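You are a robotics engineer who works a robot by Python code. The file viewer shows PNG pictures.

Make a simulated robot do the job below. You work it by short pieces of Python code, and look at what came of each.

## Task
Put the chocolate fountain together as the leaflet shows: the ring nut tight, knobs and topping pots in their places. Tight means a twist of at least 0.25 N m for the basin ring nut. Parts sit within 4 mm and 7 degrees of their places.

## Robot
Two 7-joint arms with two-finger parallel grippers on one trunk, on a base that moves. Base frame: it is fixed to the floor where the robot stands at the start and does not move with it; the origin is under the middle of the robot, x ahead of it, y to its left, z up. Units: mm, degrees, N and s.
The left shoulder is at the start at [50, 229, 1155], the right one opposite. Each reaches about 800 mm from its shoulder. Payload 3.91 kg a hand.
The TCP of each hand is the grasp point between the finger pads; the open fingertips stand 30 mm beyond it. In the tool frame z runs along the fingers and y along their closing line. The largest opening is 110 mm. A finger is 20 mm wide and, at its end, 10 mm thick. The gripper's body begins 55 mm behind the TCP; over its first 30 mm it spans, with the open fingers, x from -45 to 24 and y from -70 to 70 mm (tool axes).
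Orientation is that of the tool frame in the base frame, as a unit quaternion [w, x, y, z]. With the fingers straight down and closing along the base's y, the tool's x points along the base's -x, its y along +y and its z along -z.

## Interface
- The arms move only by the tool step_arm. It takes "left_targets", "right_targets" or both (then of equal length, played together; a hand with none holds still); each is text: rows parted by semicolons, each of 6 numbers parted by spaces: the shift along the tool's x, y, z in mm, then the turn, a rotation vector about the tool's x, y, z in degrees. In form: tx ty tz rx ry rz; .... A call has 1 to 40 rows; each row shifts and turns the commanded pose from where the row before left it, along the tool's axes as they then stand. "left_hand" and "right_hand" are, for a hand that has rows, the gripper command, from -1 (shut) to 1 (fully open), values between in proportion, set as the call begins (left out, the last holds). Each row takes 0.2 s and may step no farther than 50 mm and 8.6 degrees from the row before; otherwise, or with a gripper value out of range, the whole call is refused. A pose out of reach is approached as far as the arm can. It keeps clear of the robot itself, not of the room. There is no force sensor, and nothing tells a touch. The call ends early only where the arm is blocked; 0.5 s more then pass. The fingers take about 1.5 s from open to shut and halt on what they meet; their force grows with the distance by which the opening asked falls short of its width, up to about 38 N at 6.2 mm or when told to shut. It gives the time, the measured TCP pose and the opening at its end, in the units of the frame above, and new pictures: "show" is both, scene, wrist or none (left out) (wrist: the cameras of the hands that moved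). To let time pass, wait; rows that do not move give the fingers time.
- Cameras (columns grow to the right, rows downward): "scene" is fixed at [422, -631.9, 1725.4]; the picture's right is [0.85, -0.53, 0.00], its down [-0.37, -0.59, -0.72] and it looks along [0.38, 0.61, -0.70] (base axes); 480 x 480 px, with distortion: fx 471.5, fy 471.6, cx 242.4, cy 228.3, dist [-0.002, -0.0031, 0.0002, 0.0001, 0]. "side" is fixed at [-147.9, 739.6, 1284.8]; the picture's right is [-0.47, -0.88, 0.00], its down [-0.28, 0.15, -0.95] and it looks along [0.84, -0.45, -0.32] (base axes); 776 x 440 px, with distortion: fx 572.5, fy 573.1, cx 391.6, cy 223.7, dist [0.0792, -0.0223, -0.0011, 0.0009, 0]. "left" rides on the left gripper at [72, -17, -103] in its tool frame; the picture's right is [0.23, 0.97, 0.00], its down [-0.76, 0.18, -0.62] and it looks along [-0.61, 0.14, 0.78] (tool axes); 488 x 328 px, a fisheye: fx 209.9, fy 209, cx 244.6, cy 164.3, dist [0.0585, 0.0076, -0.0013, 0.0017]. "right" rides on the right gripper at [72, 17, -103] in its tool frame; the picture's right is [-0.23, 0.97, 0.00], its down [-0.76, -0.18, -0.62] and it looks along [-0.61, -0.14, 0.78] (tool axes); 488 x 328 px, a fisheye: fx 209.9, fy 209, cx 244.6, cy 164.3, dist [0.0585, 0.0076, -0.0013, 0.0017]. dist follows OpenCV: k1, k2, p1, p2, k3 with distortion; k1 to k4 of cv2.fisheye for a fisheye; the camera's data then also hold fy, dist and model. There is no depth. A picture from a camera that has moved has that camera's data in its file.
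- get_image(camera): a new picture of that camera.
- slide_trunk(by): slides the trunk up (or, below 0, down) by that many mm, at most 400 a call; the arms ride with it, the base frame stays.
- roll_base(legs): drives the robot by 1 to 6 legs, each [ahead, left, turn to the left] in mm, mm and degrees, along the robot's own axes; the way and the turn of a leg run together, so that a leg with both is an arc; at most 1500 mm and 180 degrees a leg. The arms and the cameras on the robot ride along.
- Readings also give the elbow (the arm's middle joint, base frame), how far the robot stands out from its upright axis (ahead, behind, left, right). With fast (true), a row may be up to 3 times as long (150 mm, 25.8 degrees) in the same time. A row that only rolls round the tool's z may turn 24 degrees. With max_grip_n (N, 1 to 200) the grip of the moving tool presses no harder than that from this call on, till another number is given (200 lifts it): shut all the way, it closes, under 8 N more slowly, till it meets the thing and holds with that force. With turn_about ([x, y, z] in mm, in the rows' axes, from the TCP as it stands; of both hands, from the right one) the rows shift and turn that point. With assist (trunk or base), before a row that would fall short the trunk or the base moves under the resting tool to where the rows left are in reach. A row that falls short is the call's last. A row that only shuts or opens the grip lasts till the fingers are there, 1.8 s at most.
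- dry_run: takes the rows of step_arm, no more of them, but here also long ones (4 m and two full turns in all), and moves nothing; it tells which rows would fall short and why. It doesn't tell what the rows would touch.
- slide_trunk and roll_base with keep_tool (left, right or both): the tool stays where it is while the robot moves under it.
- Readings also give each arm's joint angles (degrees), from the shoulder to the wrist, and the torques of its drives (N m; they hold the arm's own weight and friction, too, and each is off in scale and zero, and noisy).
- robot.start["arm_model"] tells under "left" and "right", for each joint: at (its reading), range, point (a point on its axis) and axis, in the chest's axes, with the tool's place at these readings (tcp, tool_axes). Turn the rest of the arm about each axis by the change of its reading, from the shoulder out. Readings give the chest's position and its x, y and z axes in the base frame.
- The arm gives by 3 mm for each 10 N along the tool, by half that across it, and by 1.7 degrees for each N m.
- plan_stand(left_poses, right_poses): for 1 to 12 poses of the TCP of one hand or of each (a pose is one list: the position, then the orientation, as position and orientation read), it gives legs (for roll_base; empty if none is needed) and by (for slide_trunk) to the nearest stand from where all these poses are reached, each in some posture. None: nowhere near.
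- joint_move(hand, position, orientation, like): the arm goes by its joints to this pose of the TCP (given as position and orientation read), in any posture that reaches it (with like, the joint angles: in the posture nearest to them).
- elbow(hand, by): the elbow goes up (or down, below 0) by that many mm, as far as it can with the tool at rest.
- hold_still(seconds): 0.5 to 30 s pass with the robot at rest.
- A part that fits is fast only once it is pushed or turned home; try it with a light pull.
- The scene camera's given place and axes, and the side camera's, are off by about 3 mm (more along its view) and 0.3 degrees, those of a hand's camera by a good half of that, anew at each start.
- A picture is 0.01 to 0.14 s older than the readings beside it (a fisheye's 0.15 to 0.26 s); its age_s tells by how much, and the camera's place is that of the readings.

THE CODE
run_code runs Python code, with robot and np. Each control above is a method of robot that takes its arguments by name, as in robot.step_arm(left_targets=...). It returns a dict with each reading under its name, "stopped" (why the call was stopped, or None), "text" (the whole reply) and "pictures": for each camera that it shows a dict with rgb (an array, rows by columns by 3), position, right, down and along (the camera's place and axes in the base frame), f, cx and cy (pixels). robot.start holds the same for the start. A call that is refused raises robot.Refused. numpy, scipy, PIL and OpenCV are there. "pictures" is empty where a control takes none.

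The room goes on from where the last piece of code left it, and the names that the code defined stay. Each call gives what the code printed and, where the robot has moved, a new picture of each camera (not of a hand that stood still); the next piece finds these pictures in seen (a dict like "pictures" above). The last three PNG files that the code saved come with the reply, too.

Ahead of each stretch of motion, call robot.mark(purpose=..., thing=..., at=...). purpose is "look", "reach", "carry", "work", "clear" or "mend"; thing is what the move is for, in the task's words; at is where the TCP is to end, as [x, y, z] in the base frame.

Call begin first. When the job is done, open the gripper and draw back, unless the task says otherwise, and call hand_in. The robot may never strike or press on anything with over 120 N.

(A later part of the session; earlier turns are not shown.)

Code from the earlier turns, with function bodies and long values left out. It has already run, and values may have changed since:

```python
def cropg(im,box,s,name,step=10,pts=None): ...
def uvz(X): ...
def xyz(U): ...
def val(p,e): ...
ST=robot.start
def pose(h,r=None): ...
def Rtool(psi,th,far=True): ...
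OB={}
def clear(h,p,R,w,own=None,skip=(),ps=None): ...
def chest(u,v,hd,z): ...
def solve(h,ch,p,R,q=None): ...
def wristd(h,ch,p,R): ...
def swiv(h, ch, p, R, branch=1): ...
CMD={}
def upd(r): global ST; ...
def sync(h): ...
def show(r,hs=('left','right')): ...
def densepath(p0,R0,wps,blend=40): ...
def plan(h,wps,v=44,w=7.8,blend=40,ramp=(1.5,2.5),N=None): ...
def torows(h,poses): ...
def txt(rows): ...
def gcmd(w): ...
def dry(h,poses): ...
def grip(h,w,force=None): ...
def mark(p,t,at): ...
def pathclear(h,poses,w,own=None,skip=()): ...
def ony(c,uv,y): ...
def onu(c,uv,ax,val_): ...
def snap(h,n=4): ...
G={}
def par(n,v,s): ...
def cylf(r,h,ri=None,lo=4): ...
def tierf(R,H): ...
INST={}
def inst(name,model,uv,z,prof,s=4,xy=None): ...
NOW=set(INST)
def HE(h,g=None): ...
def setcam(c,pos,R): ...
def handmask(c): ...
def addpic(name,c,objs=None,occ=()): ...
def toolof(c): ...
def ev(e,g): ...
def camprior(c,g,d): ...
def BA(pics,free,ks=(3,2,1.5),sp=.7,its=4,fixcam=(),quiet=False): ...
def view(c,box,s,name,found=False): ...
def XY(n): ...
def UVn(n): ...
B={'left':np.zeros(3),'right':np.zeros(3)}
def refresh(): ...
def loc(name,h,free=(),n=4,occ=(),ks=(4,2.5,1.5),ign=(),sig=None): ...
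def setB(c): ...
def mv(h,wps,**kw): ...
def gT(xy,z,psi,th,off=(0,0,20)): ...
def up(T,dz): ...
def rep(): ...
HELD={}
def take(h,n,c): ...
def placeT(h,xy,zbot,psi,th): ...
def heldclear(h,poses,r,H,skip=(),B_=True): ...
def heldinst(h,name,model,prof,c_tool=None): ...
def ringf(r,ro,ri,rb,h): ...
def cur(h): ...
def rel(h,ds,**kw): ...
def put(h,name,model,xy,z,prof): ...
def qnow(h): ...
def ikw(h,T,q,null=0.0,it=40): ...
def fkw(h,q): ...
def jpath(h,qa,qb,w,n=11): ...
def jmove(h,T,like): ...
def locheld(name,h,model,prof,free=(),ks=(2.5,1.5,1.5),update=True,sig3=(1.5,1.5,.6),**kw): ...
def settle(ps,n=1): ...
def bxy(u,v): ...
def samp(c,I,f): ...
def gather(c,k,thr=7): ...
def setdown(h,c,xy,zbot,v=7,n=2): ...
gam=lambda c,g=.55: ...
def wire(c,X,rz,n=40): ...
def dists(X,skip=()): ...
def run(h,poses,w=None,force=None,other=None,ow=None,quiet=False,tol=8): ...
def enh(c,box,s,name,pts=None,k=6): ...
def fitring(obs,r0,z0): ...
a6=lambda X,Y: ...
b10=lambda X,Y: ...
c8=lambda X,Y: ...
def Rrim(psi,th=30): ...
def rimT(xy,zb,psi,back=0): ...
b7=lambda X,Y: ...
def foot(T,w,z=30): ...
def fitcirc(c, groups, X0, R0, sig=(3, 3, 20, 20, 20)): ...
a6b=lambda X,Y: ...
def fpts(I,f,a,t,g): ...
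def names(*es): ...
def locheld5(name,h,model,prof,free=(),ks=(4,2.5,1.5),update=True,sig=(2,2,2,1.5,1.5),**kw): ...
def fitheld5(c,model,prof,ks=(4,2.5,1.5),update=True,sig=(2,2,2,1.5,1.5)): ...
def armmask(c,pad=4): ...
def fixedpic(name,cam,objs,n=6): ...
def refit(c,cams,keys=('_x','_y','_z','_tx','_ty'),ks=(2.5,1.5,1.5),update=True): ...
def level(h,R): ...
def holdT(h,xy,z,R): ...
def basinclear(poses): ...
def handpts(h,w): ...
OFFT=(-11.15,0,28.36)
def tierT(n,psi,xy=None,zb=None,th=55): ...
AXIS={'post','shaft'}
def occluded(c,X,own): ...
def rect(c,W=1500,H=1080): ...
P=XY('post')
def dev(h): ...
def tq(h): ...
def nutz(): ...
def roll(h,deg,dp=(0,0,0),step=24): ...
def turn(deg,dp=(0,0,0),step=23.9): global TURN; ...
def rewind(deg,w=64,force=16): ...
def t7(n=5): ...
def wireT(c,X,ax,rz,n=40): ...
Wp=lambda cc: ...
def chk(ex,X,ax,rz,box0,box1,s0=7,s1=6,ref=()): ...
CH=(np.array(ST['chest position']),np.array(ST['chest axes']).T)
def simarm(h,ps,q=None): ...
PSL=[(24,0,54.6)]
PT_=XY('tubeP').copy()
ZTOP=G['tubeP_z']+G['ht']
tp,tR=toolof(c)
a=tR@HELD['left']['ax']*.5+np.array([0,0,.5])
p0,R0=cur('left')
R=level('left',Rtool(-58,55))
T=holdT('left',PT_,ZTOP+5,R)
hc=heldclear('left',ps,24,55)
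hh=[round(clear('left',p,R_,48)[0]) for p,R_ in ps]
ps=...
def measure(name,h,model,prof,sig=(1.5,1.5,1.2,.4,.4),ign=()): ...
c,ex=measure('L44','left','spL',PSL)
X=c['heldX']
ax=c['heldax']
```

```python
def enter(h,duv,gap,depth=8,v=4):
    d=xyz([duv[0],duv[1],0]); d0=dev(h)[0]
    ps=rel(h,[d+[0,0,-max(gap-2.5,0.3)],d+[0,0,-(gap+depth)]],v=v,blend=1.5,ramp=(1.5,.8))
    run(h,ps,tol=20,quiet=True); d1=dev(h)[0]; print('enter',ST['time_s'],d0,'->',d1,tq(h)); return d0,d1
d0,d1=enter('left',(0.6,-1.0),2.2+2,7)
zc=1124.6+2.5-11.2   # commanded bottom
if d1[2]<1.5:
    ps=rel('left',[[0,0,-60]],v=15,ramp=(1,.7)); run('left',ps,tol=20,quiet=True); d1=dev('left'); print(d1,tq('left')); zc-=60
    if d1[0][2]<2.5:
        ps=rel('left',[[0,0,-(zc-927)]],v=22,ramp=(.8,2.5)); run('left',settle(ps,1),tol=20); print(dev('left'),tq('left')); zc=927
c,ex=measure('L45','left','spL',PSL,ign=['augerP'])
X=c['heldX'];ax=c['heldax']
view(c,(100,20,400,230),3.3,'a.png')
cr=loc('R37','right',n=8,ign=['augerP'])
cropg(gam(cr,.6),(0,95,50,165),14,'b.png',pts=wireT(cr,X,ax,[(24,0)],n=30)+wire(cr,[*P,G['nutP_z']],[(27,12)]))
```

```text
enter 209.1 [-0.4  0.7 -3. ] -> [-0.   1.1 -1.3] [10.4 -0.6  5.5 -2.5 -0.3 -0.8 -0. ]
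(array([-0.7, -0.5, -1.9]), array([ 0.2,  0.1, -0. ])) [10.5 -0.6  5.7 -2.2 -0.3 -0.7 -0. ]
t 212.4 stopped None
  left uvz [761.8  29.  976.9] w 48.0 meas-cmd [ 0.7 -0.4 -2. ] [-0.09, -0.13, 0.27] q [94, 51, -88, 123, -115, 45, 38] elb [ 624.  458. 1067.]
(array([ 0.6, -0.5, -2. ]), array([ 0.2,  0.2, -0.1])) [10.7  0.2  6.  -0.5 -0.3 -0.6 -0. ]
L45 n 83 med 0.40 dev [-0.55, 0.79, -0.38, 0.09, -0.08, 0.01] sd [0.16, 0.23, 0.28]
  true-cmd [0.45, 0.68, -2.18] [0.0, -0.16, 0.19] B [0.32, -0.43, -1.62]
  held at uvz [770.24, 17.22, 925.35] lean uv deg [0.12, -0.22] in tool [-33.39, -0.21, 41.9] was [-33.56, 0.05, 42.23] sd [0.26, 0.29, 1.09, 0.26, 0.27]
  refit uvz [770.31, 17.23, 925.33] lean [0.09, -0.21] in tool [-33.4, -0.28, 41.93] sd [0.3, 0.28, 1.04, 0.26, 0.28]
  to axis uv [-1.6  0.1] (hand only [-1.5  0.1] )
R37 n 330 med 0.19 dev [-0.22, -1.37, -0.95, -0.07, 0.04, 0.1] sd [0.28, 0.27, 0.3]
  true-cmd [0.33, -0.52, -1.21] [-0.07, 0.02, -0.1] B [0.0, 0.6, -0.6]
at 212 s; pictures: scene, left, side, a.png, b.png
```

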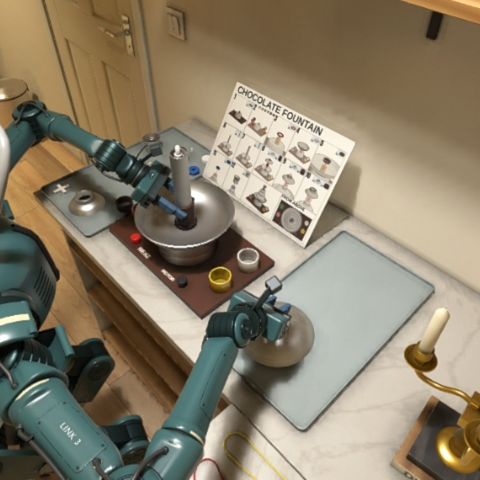

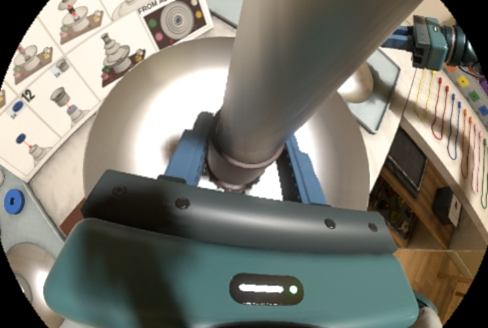

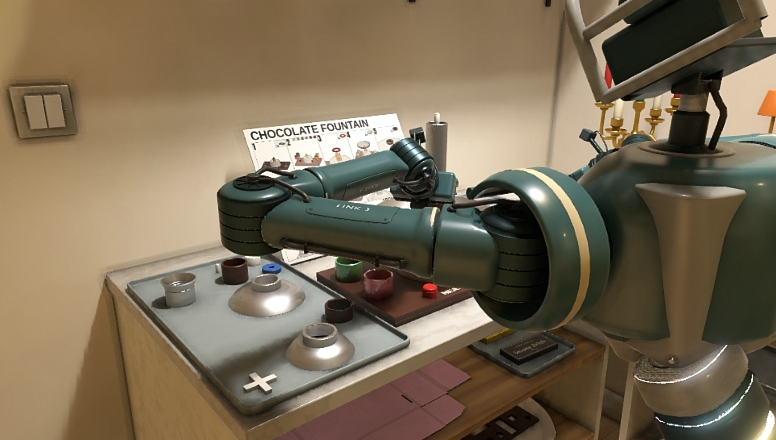

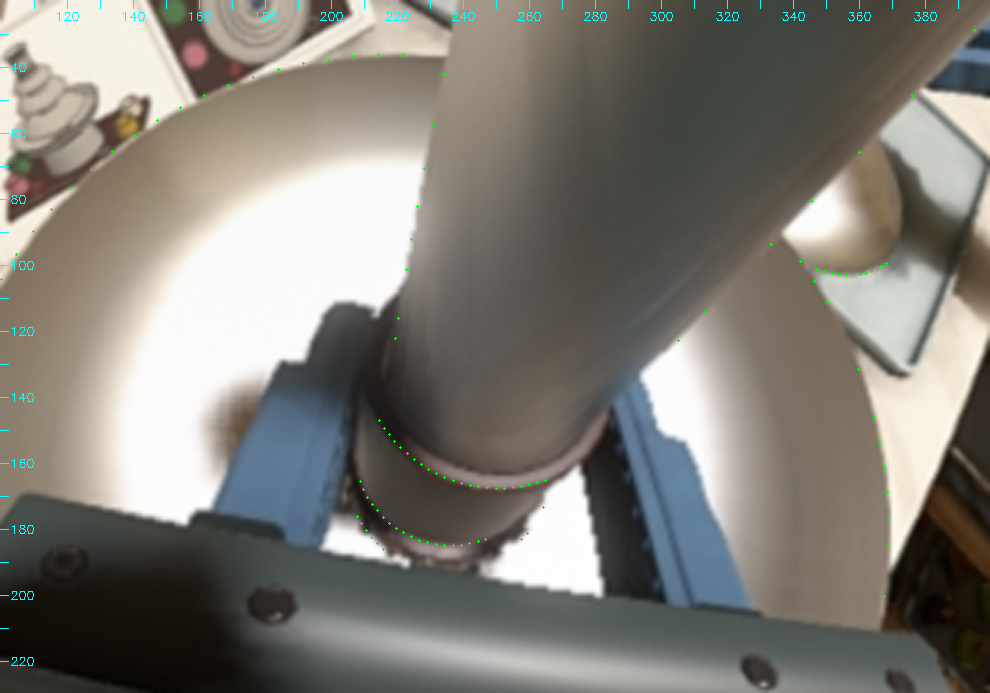

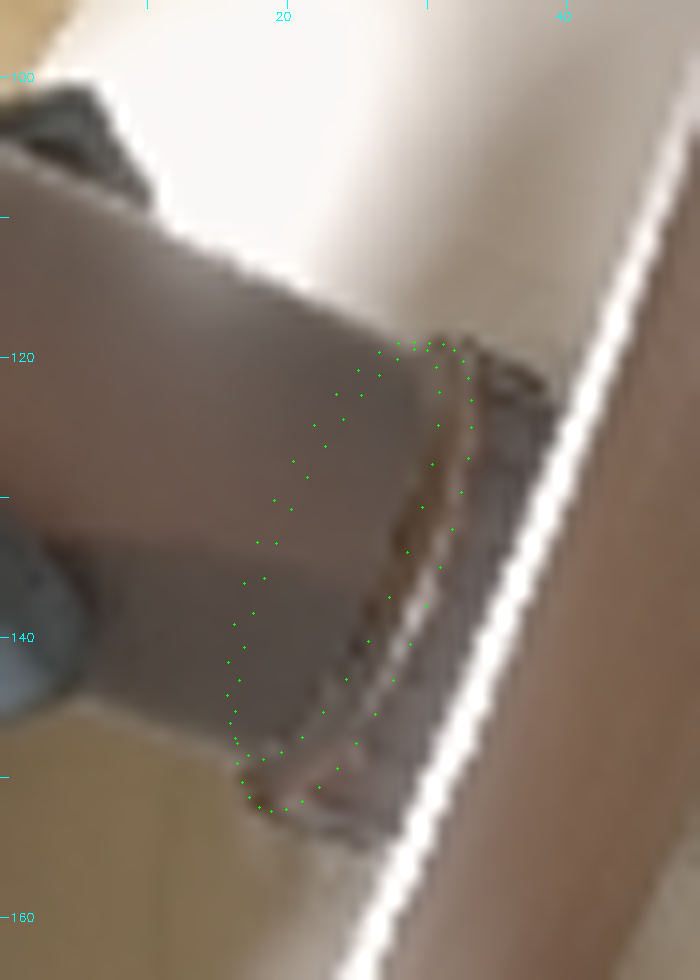

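```python
zb=pose('left')[0][2]
ps=rel('left',[xyz([-.6,0,-9])],v=4,ramp=(.8,1)); run('left',settle(ps,1),tol=20); print(dev('left'),tq('left'),pose('left')[0][2]-zb)
c,ex=measure('L46','left','spL',PSL,ign=['augerP'])
X=c['heldX'];ax=c['heldax']
cr=loc('R38','right',n=8,ign=['augerP'])
cropg(gam(cr,.6),(0,95,50,165),14,'b.png')
```

```text
t 213.5 stopped None
  left uvz [760.4  29.5 977.2] w 48.0 meas-cmd [-0.2 -0.1  7.3] [-0.26, -0.67, -0.1] q [94, 51, -89, 124, -118, 44, 39] elb [ 625.  460. 1073.]
(array([-0.2, -0. ,  7.3]), array([0.1, 0.6, 0.3])) [ 2.9 -0.3 -0.7  0.8  1.   1.1 -0. ] 0.3000000000000682
L46 n 74 med 0.26 dev [-0.25, 0.97, -0.67, 0.07, 0.06, 0.05] sd [0.17, 0.24, 0.36]
  true-cmd [0.04, 1.09, 6.1] [-0.24, -0.64, 0.02] B [-0.32, -0.21, 4.89]
  held at uvz [769.55, 17.46, 925.02] lean uv deg [-0.26, 0.04] in tool [-33.26, -0.16, 41.65] was [-33.39, -0.21, 41.9] sd [0.23, 0.3, 1.08, 0.26, 0.26]
  refit uvz [769.55, 17.48, 925.06] lean [-0.24, 0.05] in tool [-33.23, -0.17, 41.61] sd [0.23, 0.28, 0.97, 0.26, 0.26]
  to axis uv [-0.8 -0.2] (hand only [-0.8 -0.1] )
R38 n 311 med 0.22 dev [-0.79, -0.1, -0.91, -0.08, 0.09, 0.18] sd [0.28, 0.28, 0.3]
  true-cmd [-0.28, -0.5, -1.3] [-0.06, -0.03, -0.09] B [0.0, 0.6, -0.6]
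at 214 s; pictures: scene, side, b.png
```

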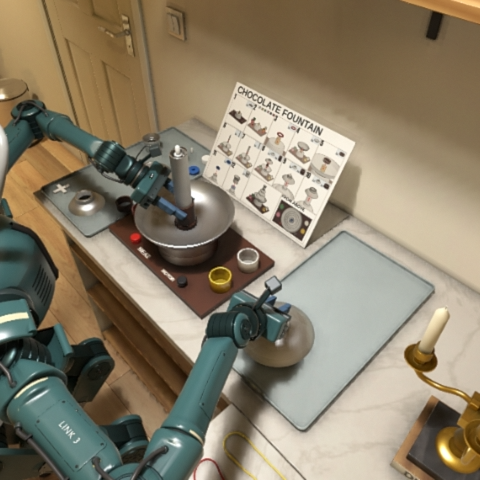

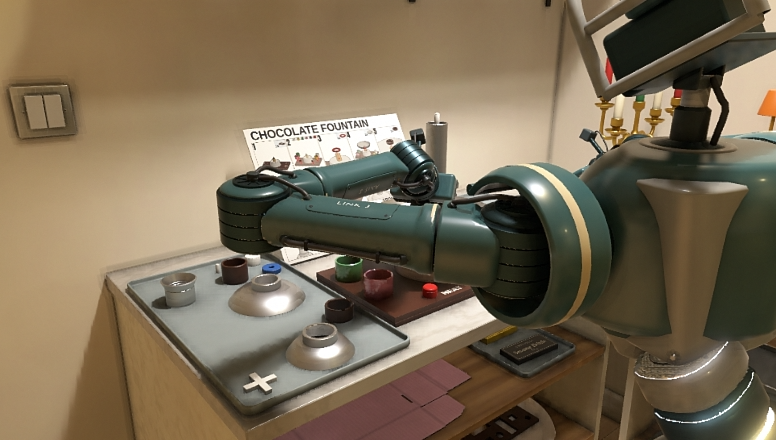

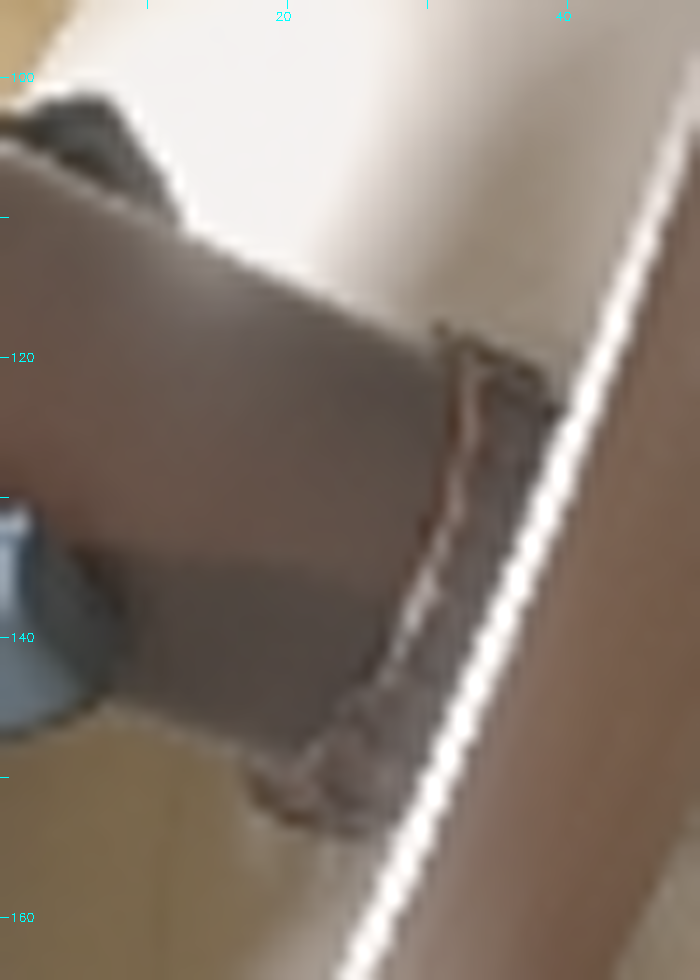

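```python
par('spLP_z',923,1); put('left','spLP','spL',PT_,'spLP_z',PSL); AXIS.add('spLP')
OB['nutP']=(P.copy(),[(27.5,910,922)])
OBt=dict(OB); 
ZL=923+54.6
OB['tierLP']=(PT_.copy(),[(r,z0-824+ZL+14.2-42.8,z1-824+ZL+14.2-42.8) for r,z0,z1 in OB['tierL'][1]]); print(OB['tierL'],OB['tierM'])
f=lambda a:(round(a[0],1),a[1])
for th in (40,45,50):
  for psi in (-50,-35,-20,0,20,35):
    T=gT(XY('spM'),G['ZT']+24,psi,th,(0,0,20)); s=swiv('left',CH,*T)
    T2=gT(PT_,ZL+14.2+24,-55,th,(0,0,20))
    print(th,psi,f(clear('left',*T,60,own='spM')),round(wristd('left',CH,*T)),None if s is None else (round(s[0]),s[1].astype(int).tolist()),'| post',f(clear('left',*T2,60,own='tubeP')))
del OB['tierLP']
```

```text
(array([ 796.3, -168.1]), [(25.5, 824, 867), (40.625, 824, 852.7960182124061), (55.75, 824, 847.3017044144832), (70.875, 824, 838.9597369186899), (86.0, 824, 828.3266329910073)]) (array([791.3, 494.3]), [(25.5, 824, 864), (36.125, 824, 849.9164163911655), (46.75, 824, 844.971533973035), (57.375, 824, 837.4637632268209), (68.0, 824, 827.8939696919065)])
40 -50 (12.7, 'fin-peg') 553 (55, [75, 57, -72, 58, -73, 60, -46]) | post (9.8, 'body-tubeP')
40 -35 (18.8, 'fin-blue') 522 (64, [75, 61, -75, 70, -85, 51, -20]) | post (9.8, 'body-tubeP')
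40 -20 (16.2, 'fin-blue') 499 (62, [77, 62, -79, 78, -102, 49, 9]) | post (9.8, 'body-tubeP')
40 0 (15.2, 'fin-blue') 483 (43, [81, 60, -86, 83, -121, 55, 44]) | post (9.8, 'body-tubeP')
40 20 (17.6, 'fin-blue') 487 (36, [87, 53, -93, 82, -128, 66, 70]) | post (9.8, 'body-tubeP')
40 35 (21.3, 'body-tierM') 503 (36, [91, 47, -99, 77, -128, 74, 85]) | post (9.8, 'body-tubeP')
45 -50 (8.2, 'body-crown') 549 (58, [71, 58, -69, 60, -69, 56, -49]) | post (10.7, 'fin-tierLP')
45 -35 (13.9, 'body-crown') 515 (70, [72, 63, -73, 73, -83, 45, -21]) | post (10.7, 'fin-tierLP')
45 -20 (13.2, 'body-tierM') 489 (59, [74, 64, -78, 81, -105, 42, 12]) | post (10.7, 'fin-tierLP')
45 0 (13.2, 'body-tierM') 471 (36, [79, 61, -84, 87, -128, 52, 49]) | post (10.7, 'fin-tierLP')
45 20 (13.2, 'body-tierM') 476 (28, [85, 55, -94, 85, -136, 65, 75]) | post (10.7, 'fin-tierLP')
45 35 (13.2, 'body-tierM') 494 (30, [90, 47, -101, 80, -134, 75, 89]) | post (10.7, 'fin-tierLP')
50 -50 (-0.1, 'body-crown') 546 (59, [68, 60, -66, 61, -64, 52, -53]) | post (10.7, 'fin-tierLP')
50 -35 (7.6, 'body-crown') 509 (69, [68, 65, -71, 75, -80, 39, -24]) | post (10.7, 'fin-tierLP')
50 -20 (4.9, 'body-tierM') 481 (56, [71, 66, -77, 84, -108, 36, 15]) | post (10.7, 'fin-tierLP')
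50 0 (4.9, 'body-tierM') 461 (28, [75, 63, -82, 90, -136, 48, 55]) | post (10.7, 'fin-tierLP')
50 20 (4.9, 'body-tierM') 466 (21, [84, 55, -94, 88, -143, 65, 80]) | post (10.7, 'fin-tierLP')
50 35 (4.9, 'body-tierM') 486 (24, [90, 48, -103, 82, -140, 75, 94]) | post (10.7, 'fin-tierLP')
at 214 s; pictures: none, as the robot has not moved
```

```python
def release(h,w,n=3):
    d=dev(h)[0]; dp=xyz([d[0]*.5,d[1]*.5,d[2]+1.0]); p,R_=CMD[h]
    return run(h,[(p+dp*.8,R_)]+[(p+dp,R_)]*(n-1),w=w,tol=20)
mark('clear','tall sleeve',cur('left')[0]-cur('left')[1][:,2]*62)
release('left',61,2)
B['left']=np.array([-0.4,0.6,-1.2])
Tm=gT(XY('spM'),G['ZT']+24.5,-30,44,(0,0,20))
TpreM=(Tm[0]-Tm[1][:,2]*40+[0,0,18],Tm[1])
p0,R0=cur('left')
ps=mv('left',[(p0-R0[:,2]*62+[0,0,10],R0),(xyz([870,290,1005]),Rtool(-38,47)),TpreM],v=44,blend=45,ramp=(2.5,3))
cl=[(round(a),b) for a,b in [clear('left',p,R_,61,skip=('basinP',) if i<2 else ()) for i,(p,R_) in enumerate(ps)]]
print(len(ps),cl,dry('left',ps))
assert min(a for a,b in cl[3:])>14
mark('reach','medium sleeve',Tm[0])
run('left',settle(ps,1))
c=loc('L47','left',free=['spM_x','spM_y'])
print(UVn('spM'))
s=fixedpic('scF','scene',set(NOW),n=12); d_=fixedpic('siF','side',set(NOW),n=12); cr=loc('R39','right',n=8,ign=['augerP'])
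sd=BA(['scF','siF','R39'],['spLP_x','spLP_y','spLP_z'],ks=(2,1.5),fixcam=['scF','siF','R39'],quiet=True)
print({k:(round(G[k],2),round(v,2)) for k,v in sd.items()},UVn('spLP'))
view(c,(120,20,400,240),3,'a.png');view(s,(160,165,215,235),12,'b.png'); view(cr,(0,85,60,165),10,'c.png')
```

```text
t 214.5 stopped None
  left uvz [761.6  28.4 977.1] w 60.9 meas-cmd [ 1.3 -0.8 -1.1] [0.13, -0.0, -0.05] q [94, 51, -89, 123, -116, 44, 38] elb [ 625.  459. 1074.]
14 [(6, 'fin-spLP'), (10, 'fin-spLP'), (22, 'fin-tubeP'), (37, 'fin-tubeP'), (40, 'fin-basinP'), (38, 'fin-basinP'), (57, 'fin-basinP'), (89, 'fin-basinP'), (108, 'fin-greenP'), (89, 'fin-tierM'), (63, 'fin-spM'), (40, 'fin-spM'), (29, 'fin-spM'), (27, 'fin-spM')] every row is in reach
t 217.8 stopped None
  left uvz [951.9 356.9 907.8] w 60.9 meas-cmd [ 0.1  0.2 -1.9] [-0.03, -0.18, -0.05] q [88, 70, -90, 83, -85, 44, -8] elb [ 554.  528. 1054.]
L47 n 290 med 0.19 dev [-1.16, -0.37, -1.69, 0.02, 0.07, -0.07] sd [0.31, 0.35, 0.31]
  true-cmd [-0.85, 0.64, -2.69] [0.02, -0.18, -0.04] B [-0.4, 0.6, -1.2]
[987.8 336.2]
R39 n 339 med 0.19 dev [-0.36, -0.41, -1.42, -0.07, 0.03, 0.03] sd [0.28, 0.27, 0.3]
  true-cmd [0.25, -0.41, -1.29] [-0.1, -0.02, -0.08] B [0.0, 0.6, -0.6]
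{'spLP_x': (np.float64(750.95), np.float64(0.35)), 'spLP_y': (np.float64(168.05), np.float64(1.01)), 'spLP_z': (np.float64(923.14), np.float64(0.51))} [769.3  17.6]
at 218 s; pictures: scene, left, side, a.png, b.png, c.png
```

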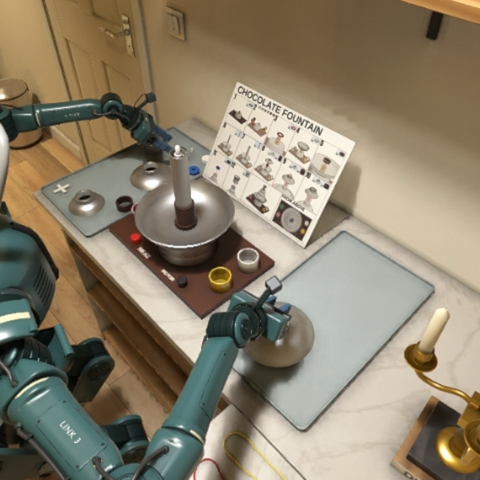

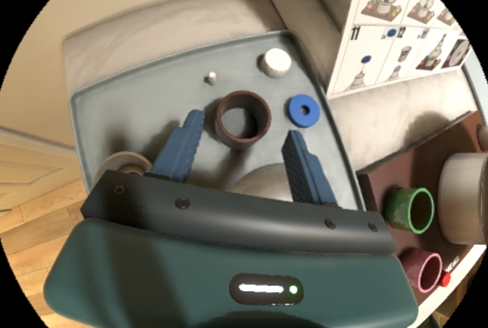

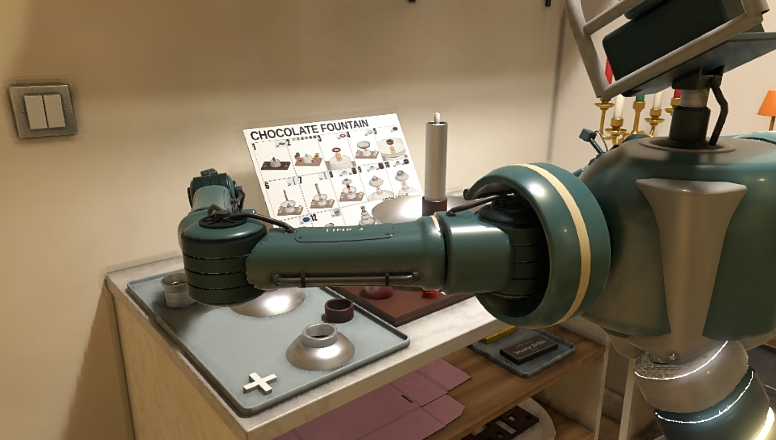

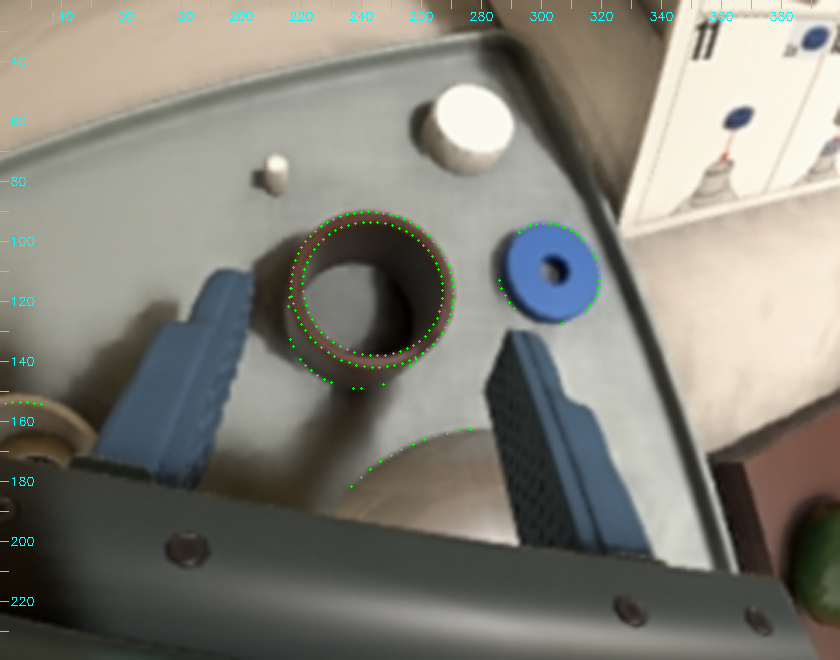

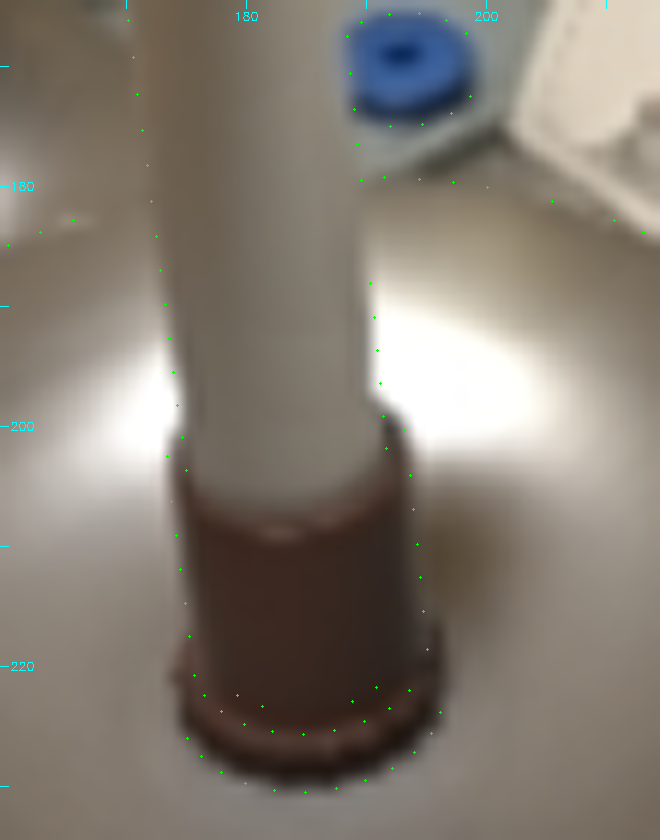

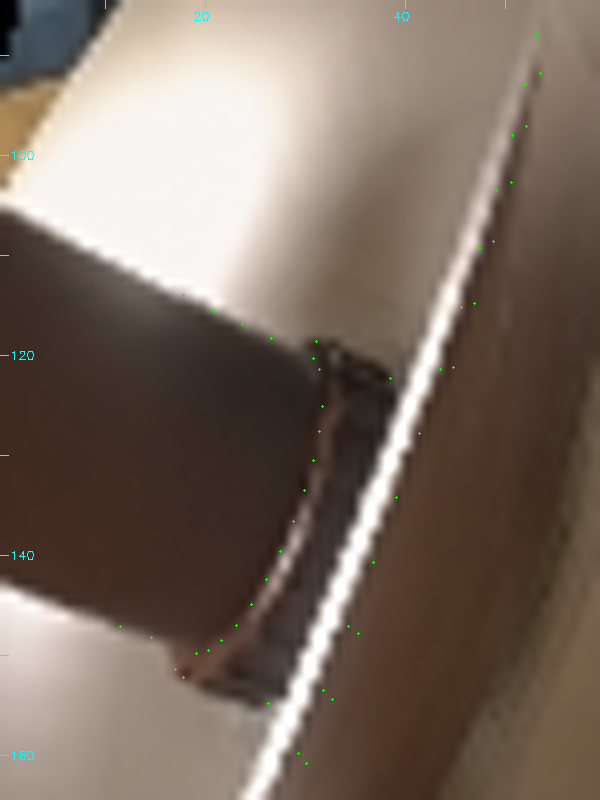

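```python
c=loc('R40','right',free=['tierL_x','tierL_y'],ign=['augerP']); refresh()
B['right']=np.array([0.3,-0.3,-1.3])
Tl=tierT('tierL',12); print(OFFT,uvz(Tl[0]),uvz(cur('right')[0]),UVn('tierL'))
ps=mv('right',[Tl],v=17,ramp=(4,2))
print(len(ps),[round(float(p[2]-Tl[0][2])) for p,_ in ps],clear('right',*Tl,64),clear('right',*Tl,51,own='tierL'))
mark('reach','large tier',Tl[0])
run('right',settle(ps,1),w=64)
c=loc('R41','right',ign=['augerP'])
view(c,(130,40,370,230),4,'a.png')
tp,tR=toolof(c); print('offset to plan',uvz(Tl[0]-tp))
```

```text
R40 n 339 med 0.18 dev [-0.36, -0.6, -1.31, -0.07, 0.05, 0.02] sd [0.43, 0.4, 0.32]
  true-cmd [0.24, -0.6, -1.18] [-0.09, -0.0, -0.1] B [0.0, 0.6, -0.6]
(-11.15, 0, 28.36) [ 731.5 -324.6  878.8] [ 731.2 -325.7  938.1] [ 747.9 -321.1]
7 [59, 53, 44, 31, 16, 5, 1] (0.5970401929434956, 'fin-tierL') (47.72621212244255, 'body-tierL')
t 219.5 stopped None
  right uvz [ 731.3 -324.4  880.2] w 64.3 meas-cmd [ 0.1 -0.2  0.1] [-0.02, -0.23, -0.18] q [98, 76, -113, 117, -130, 26, 42] elb [ 318. -484. 1063.]
R41 n 520 med 0.25 dev [0.19, 0.29, 2.24, 0.09, 0.11, 0.1] sd [0.19, 0.11, 0.19]
  true-cmd [0.52, -0.17, 2.59] [0.01, -0.02, -0.08] B [0.3, -0.3, -1.3]
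offset to plan [-0.2 -0.1 -3.9]
at 220 s; pictures: scene, right, side, a.png
```

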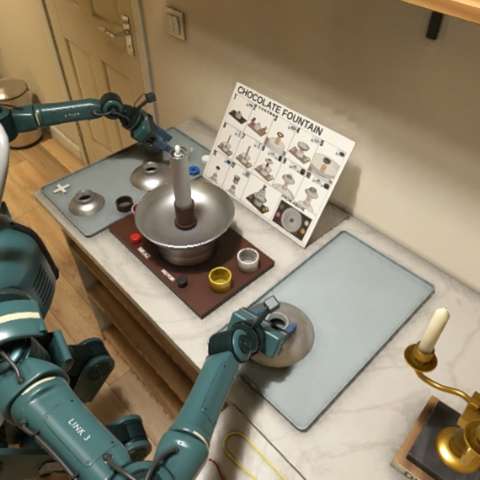

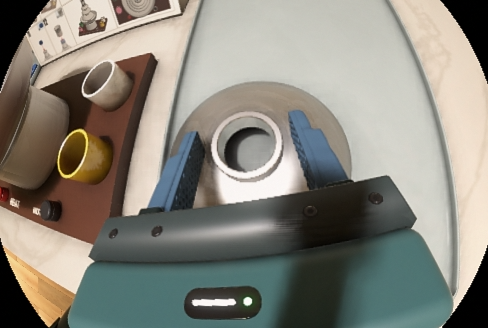

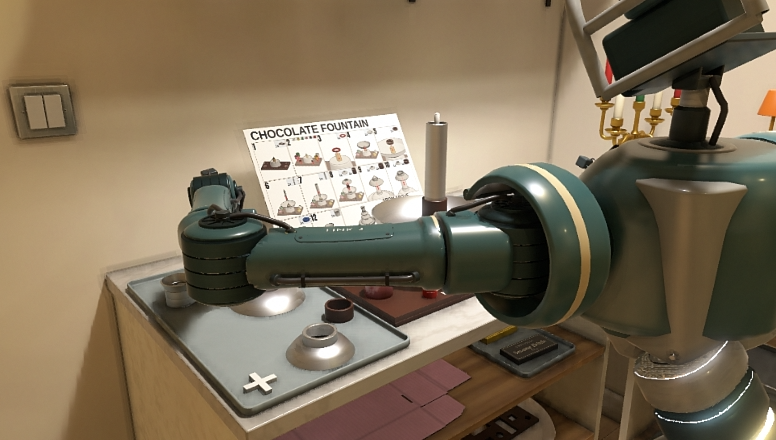

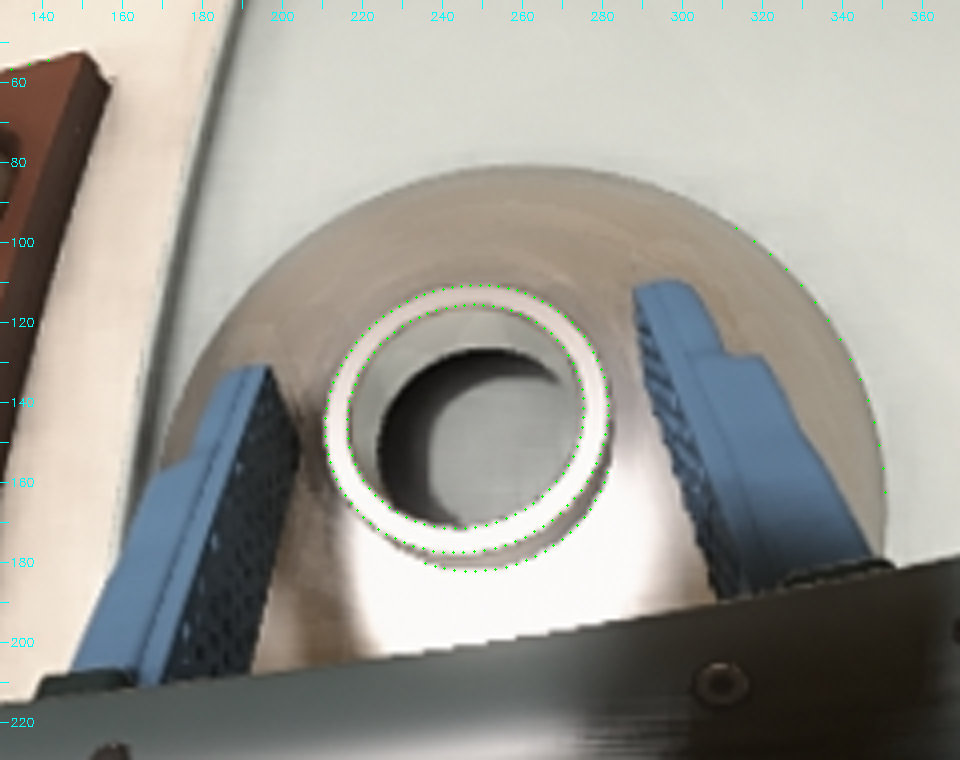

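```python
grip('right',0,force=200)
c=loc('R42','right',ign=['augerP','tierL'])
take('right','tierL',c)
PTL=INST['tierL']['prof']; print(PTL)
c=locheld5('R43','right','tierL',PTL,sig=(1.5,1.5,.4,.7,.7),ign=['augerP'])
view(c,(130,40,370,230),4,'a.png')
p0,R0=cur('right'); CH=(np.array(ST['chest position']),np.array(ST['chest axes']).T)
HL=G['HL'] if G['HL']>40 else None; print(G['HL'])
for psi in (25,40,55,70):
    for zb in (ZTOP+5-(G['HL']-G['hc']),949):
        T=holdT('right',PT_,zb,Rtool(psi,55)); s=swiv('right',CH,*T); print(psi,round(zb),round(wristd('right',CH,*T)),None if s is None else (round(s[0]),s[1].astype(int).tolist(),s[2].astype(int).tolist()),f(clear('right',*T,64,own='tubeP')))
```

```text
t 220.6 stopped None
  right uvz [ 731.4 -324.3  880.4] w 51.2 meas-cmd [ 0.2 -0.1  0.3] [-0.02, -0.23, -0.18] q [98, 76, -113, 117, -130, 26, 42] elb [ 318. -484. 1063.]
R42 n 264 med 0.25 dev [0.17, 0.07, -0.37, -0.12, 0.06, 0.11] sd [0.34, 0.37, 0.37]
  true-cmd [0.55, -0.29, 0.19] [-0.19, -0.07, -0.07] B [0.3, -0.3, -1.3]
held offset [-37.5  -0.3  46.6]
[(25.5, 0, 43), (40.625, 0, 28.796018212406125), (55.75, 0, 23.301704414483197), (70.875, 0, 14.959736918689941), (86.0, 0, 4.326632991007273)]
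R43 n 265 med 0.25 dev [0.17, 0.07, -0.37, -0.12, 0.06, 0.11] sd [0.34, 0.37, 0.37]
  true-cmd [0.55, -0.29, 0.19] [-0.19, -0.07, -0.07] B [0.3, -0.3, -1.3]
  held at uvz [748.47, -321.5, 823.12] lean uv deg [-0.42, 0.27] in tool [-37.04, 0.21, 46.76] was [-37.54, -0.32, 46.56] sd [0.24, 0.14, 0.23, 0.2, 0.28]
42.81276137292947
25 1099 404 (39, [109, 22, -71, 105, -108, 74, 52], [537, -326, 1157]) (26.9, 'fin-augerP')
25 949 352 (27, [83, 24, -72, 117, -133, 74, 56], [549, -337, 1029]) (8.5, 'fin-spLP')
40 1099 415 (42, [100, 24, -63, 102, -101, 70, 31], [542, -338, 1118]) (26.9, 'fin-augerP')
40 949 364 (30, [73, 26, -60, 114, -123, 68, 31], [535, -344, 984]) (8.3, 'fin-spLP')
55 1099 439 (48, [105, 28, -70, 96, -80, 60, 7], [526, -354, 1135]) (26.9, 'fin-augerP')
55 949 391 (36, [69, 26, -54, 108, -108, 66, 6], [529, -344, 966]) (8.1, 'fin-spLP')
70 1099 473 (49, [102, 26, -68, 86, -65, 65, -16], [536, -345, 1122]) (26.9, 'fin-augerP')
70 949 428 (45, [69, 24, -51, 99, -91, 68, -17], [533, -337, 966]) (8.0, 'fin-spLP')
at 221 s; pictures: scene, right, side, a.png
```

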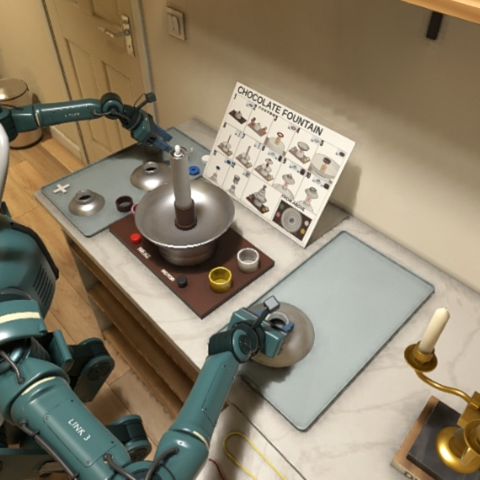

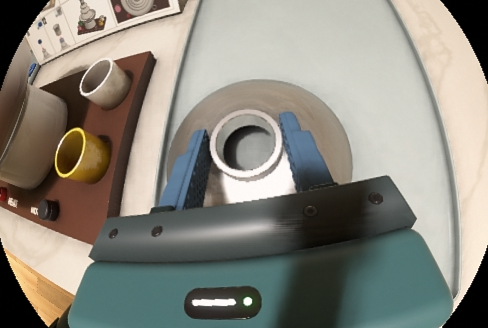

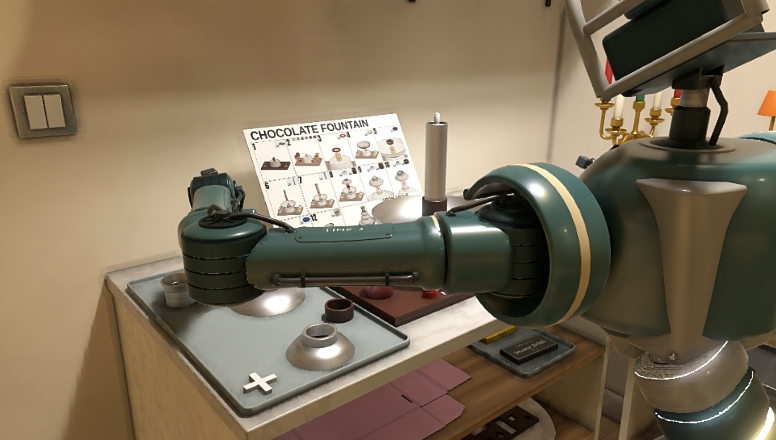

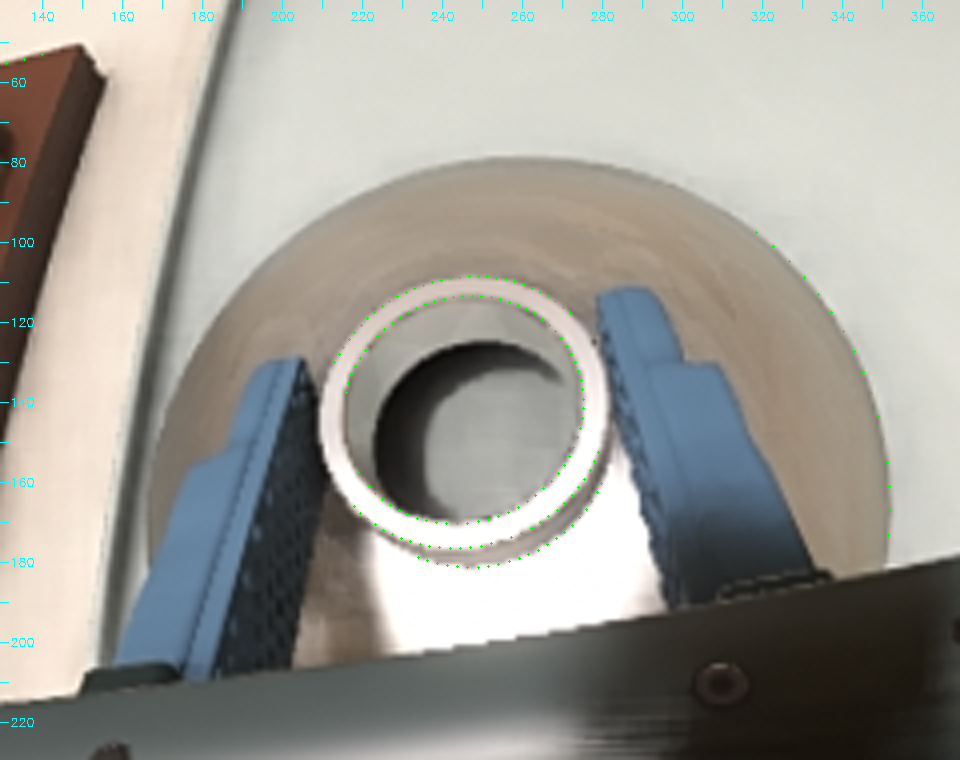

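```python
tp,tR=toolof(c); a=tR@HELD['right']['ax']*.4+np.array([0,0,.6]); HELD['right']['ax']=tR.T@(a/np.linalg.norm(a))
OB.pop('tierL',None)
R=level('right',Rtool(42,55)); B['right']=np.array([0.3,-0.2,-1.0]); T=holdT('right',PT_,ZTOP+7-25,R)
ps=mv('right',[(p0+[0,0,120],R0),(np.r_[(p0*.68+T[0]*.32)[:2],T[0][2]+50],Rtool(25,55)),up(T,62),T],v=42,blend=45,ramp=(2.5,4))
hc=heldclear('right',ps,86,4); hh=[round(clear('right',p,R_,52)[0]) for p,R_ in ps]
print(len(ps),hc,hh,dry('right',ps))
print([ (uvz(p+B['right']+R_@HELD['right']['o'])).round().tolist() for p,R_ in ps[-10:]])
```

```text
18 [(-2.7, 'rim', 0), (21.5, 'rim', 1), (63.4, 'rim', 2), (91.5, 'yellowP', 3), (116.6, 'yellowP', 4), (114.4, 'basinP', 5), (127.0, 'basinP', 6), (150.8, 'basinP', 7), (136.5, 'tubeP', 8), (106.7, 'tubeP', 9), (70.0, 'tubeP', 10), (38.2, 'augerP', 11), (21.2, 'augerP', 12), (49.2, 'augerP', 13), (68.3, 'tubeP', 14), (66.1, 'tubeP', 15), (66.0, 'tubeP', 16), (66.0, 'tubeP', 17)] [55, 72, 107, 144, 170, 175, 183, 167, 159, 154, 133, 102, 73, 58, 45, 26, 21, 16] every row is in reach
[[754.0, -224.0, 1128.0], [756.0, -190.0, 1152.0], [759.0, -147.0, 1158.0], [761.0, -105.0, 1160.0], [764.0, -62.0, 1162.0], [767.0, -20.0, 1164.0], [768.0, 13.0, 1151.0], [769.0, 17.0, 1125.0], [769.0, 17.0, 1110.0], [769.0, 17.0, 1104.0]]
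at 221 s; pictures: scene, side
```

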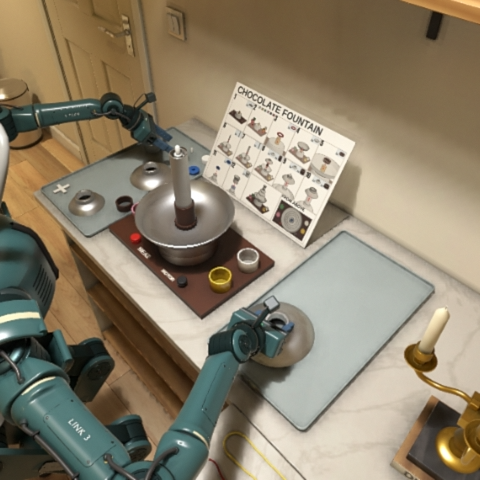

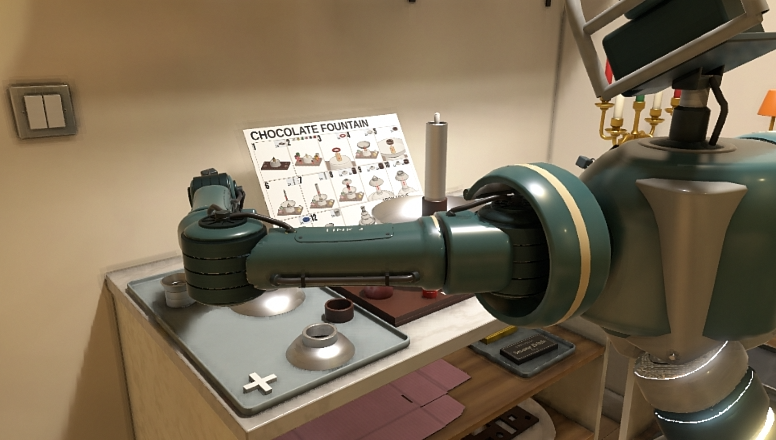

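```python
mark('carry','large tier',holdT('right',PT_,950,R)[0])
run('right',settle(ps,2))
c,ex=measure('R44','right','tierL',PTL,sig=(1.5,1.5,1.2,1,1))
X=c['heldX'];ax=c['heldax']
cropg(gam(c,.8),(200,100,295,190),10,'a.png',pts=wire(c,[*PT_,ZTOP],[(20,0),(16.85,0)],n=70)+wire(c,[*P,1140.3],[(5,0)],n=24))
chk(ex,X,ax,[(86,0),(25.3,42.8)],(120,105,235,200),(380,85,495,165),8,8,ref=[(20,ZTOP-60)])
print('collar bottom centre',uvz(X+ax*25))
```

```text
t 224.7 stopped None
  right uvz [ 758.9    7.2 1161. ] w 51.2 meas-cmd [ 3.   1.4 -1.5] [0.11, -0.08, -0.15] q [126, 29, -95, 100, -78, 45, 27] elb [ 484. -348. 1222.]
R44 n 101 med 0.25 dev [0.05, -0.87, -0.31, -0.13, -0.03, 0.03] sd [0.68, 0.67, 0.63]
  true-cmd [2.7, 0.02, -1.29] [-0.05, -0.14, -0.14] B [2.26, 0.86, -1.56]
  held at uvz [771.17, 16.96, 1104.14] lean uv deg [-0.31, 0.11] in tool [-37.0, 0.15, 46.64] was [-37.04, 0.21, 46.76] sd [0.21, 0.23, 0.28, 0.27, 0.26]
  refit uvz [770.94, 16.85, 1104.46] lean [-0.08, 0.11] in tool [-36.88, 0.08, 46.25] sd [0.13, 0.16, 0.15, 0.19, 0.16]
  to axis uv [-2.2  0.5] (hand only [-2.5  0.4] )
collar bottom centre [ 770.9   16.9 1129.5]
at 225 s; pictures: scene, right, side, a.png, b.png, c.png
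```

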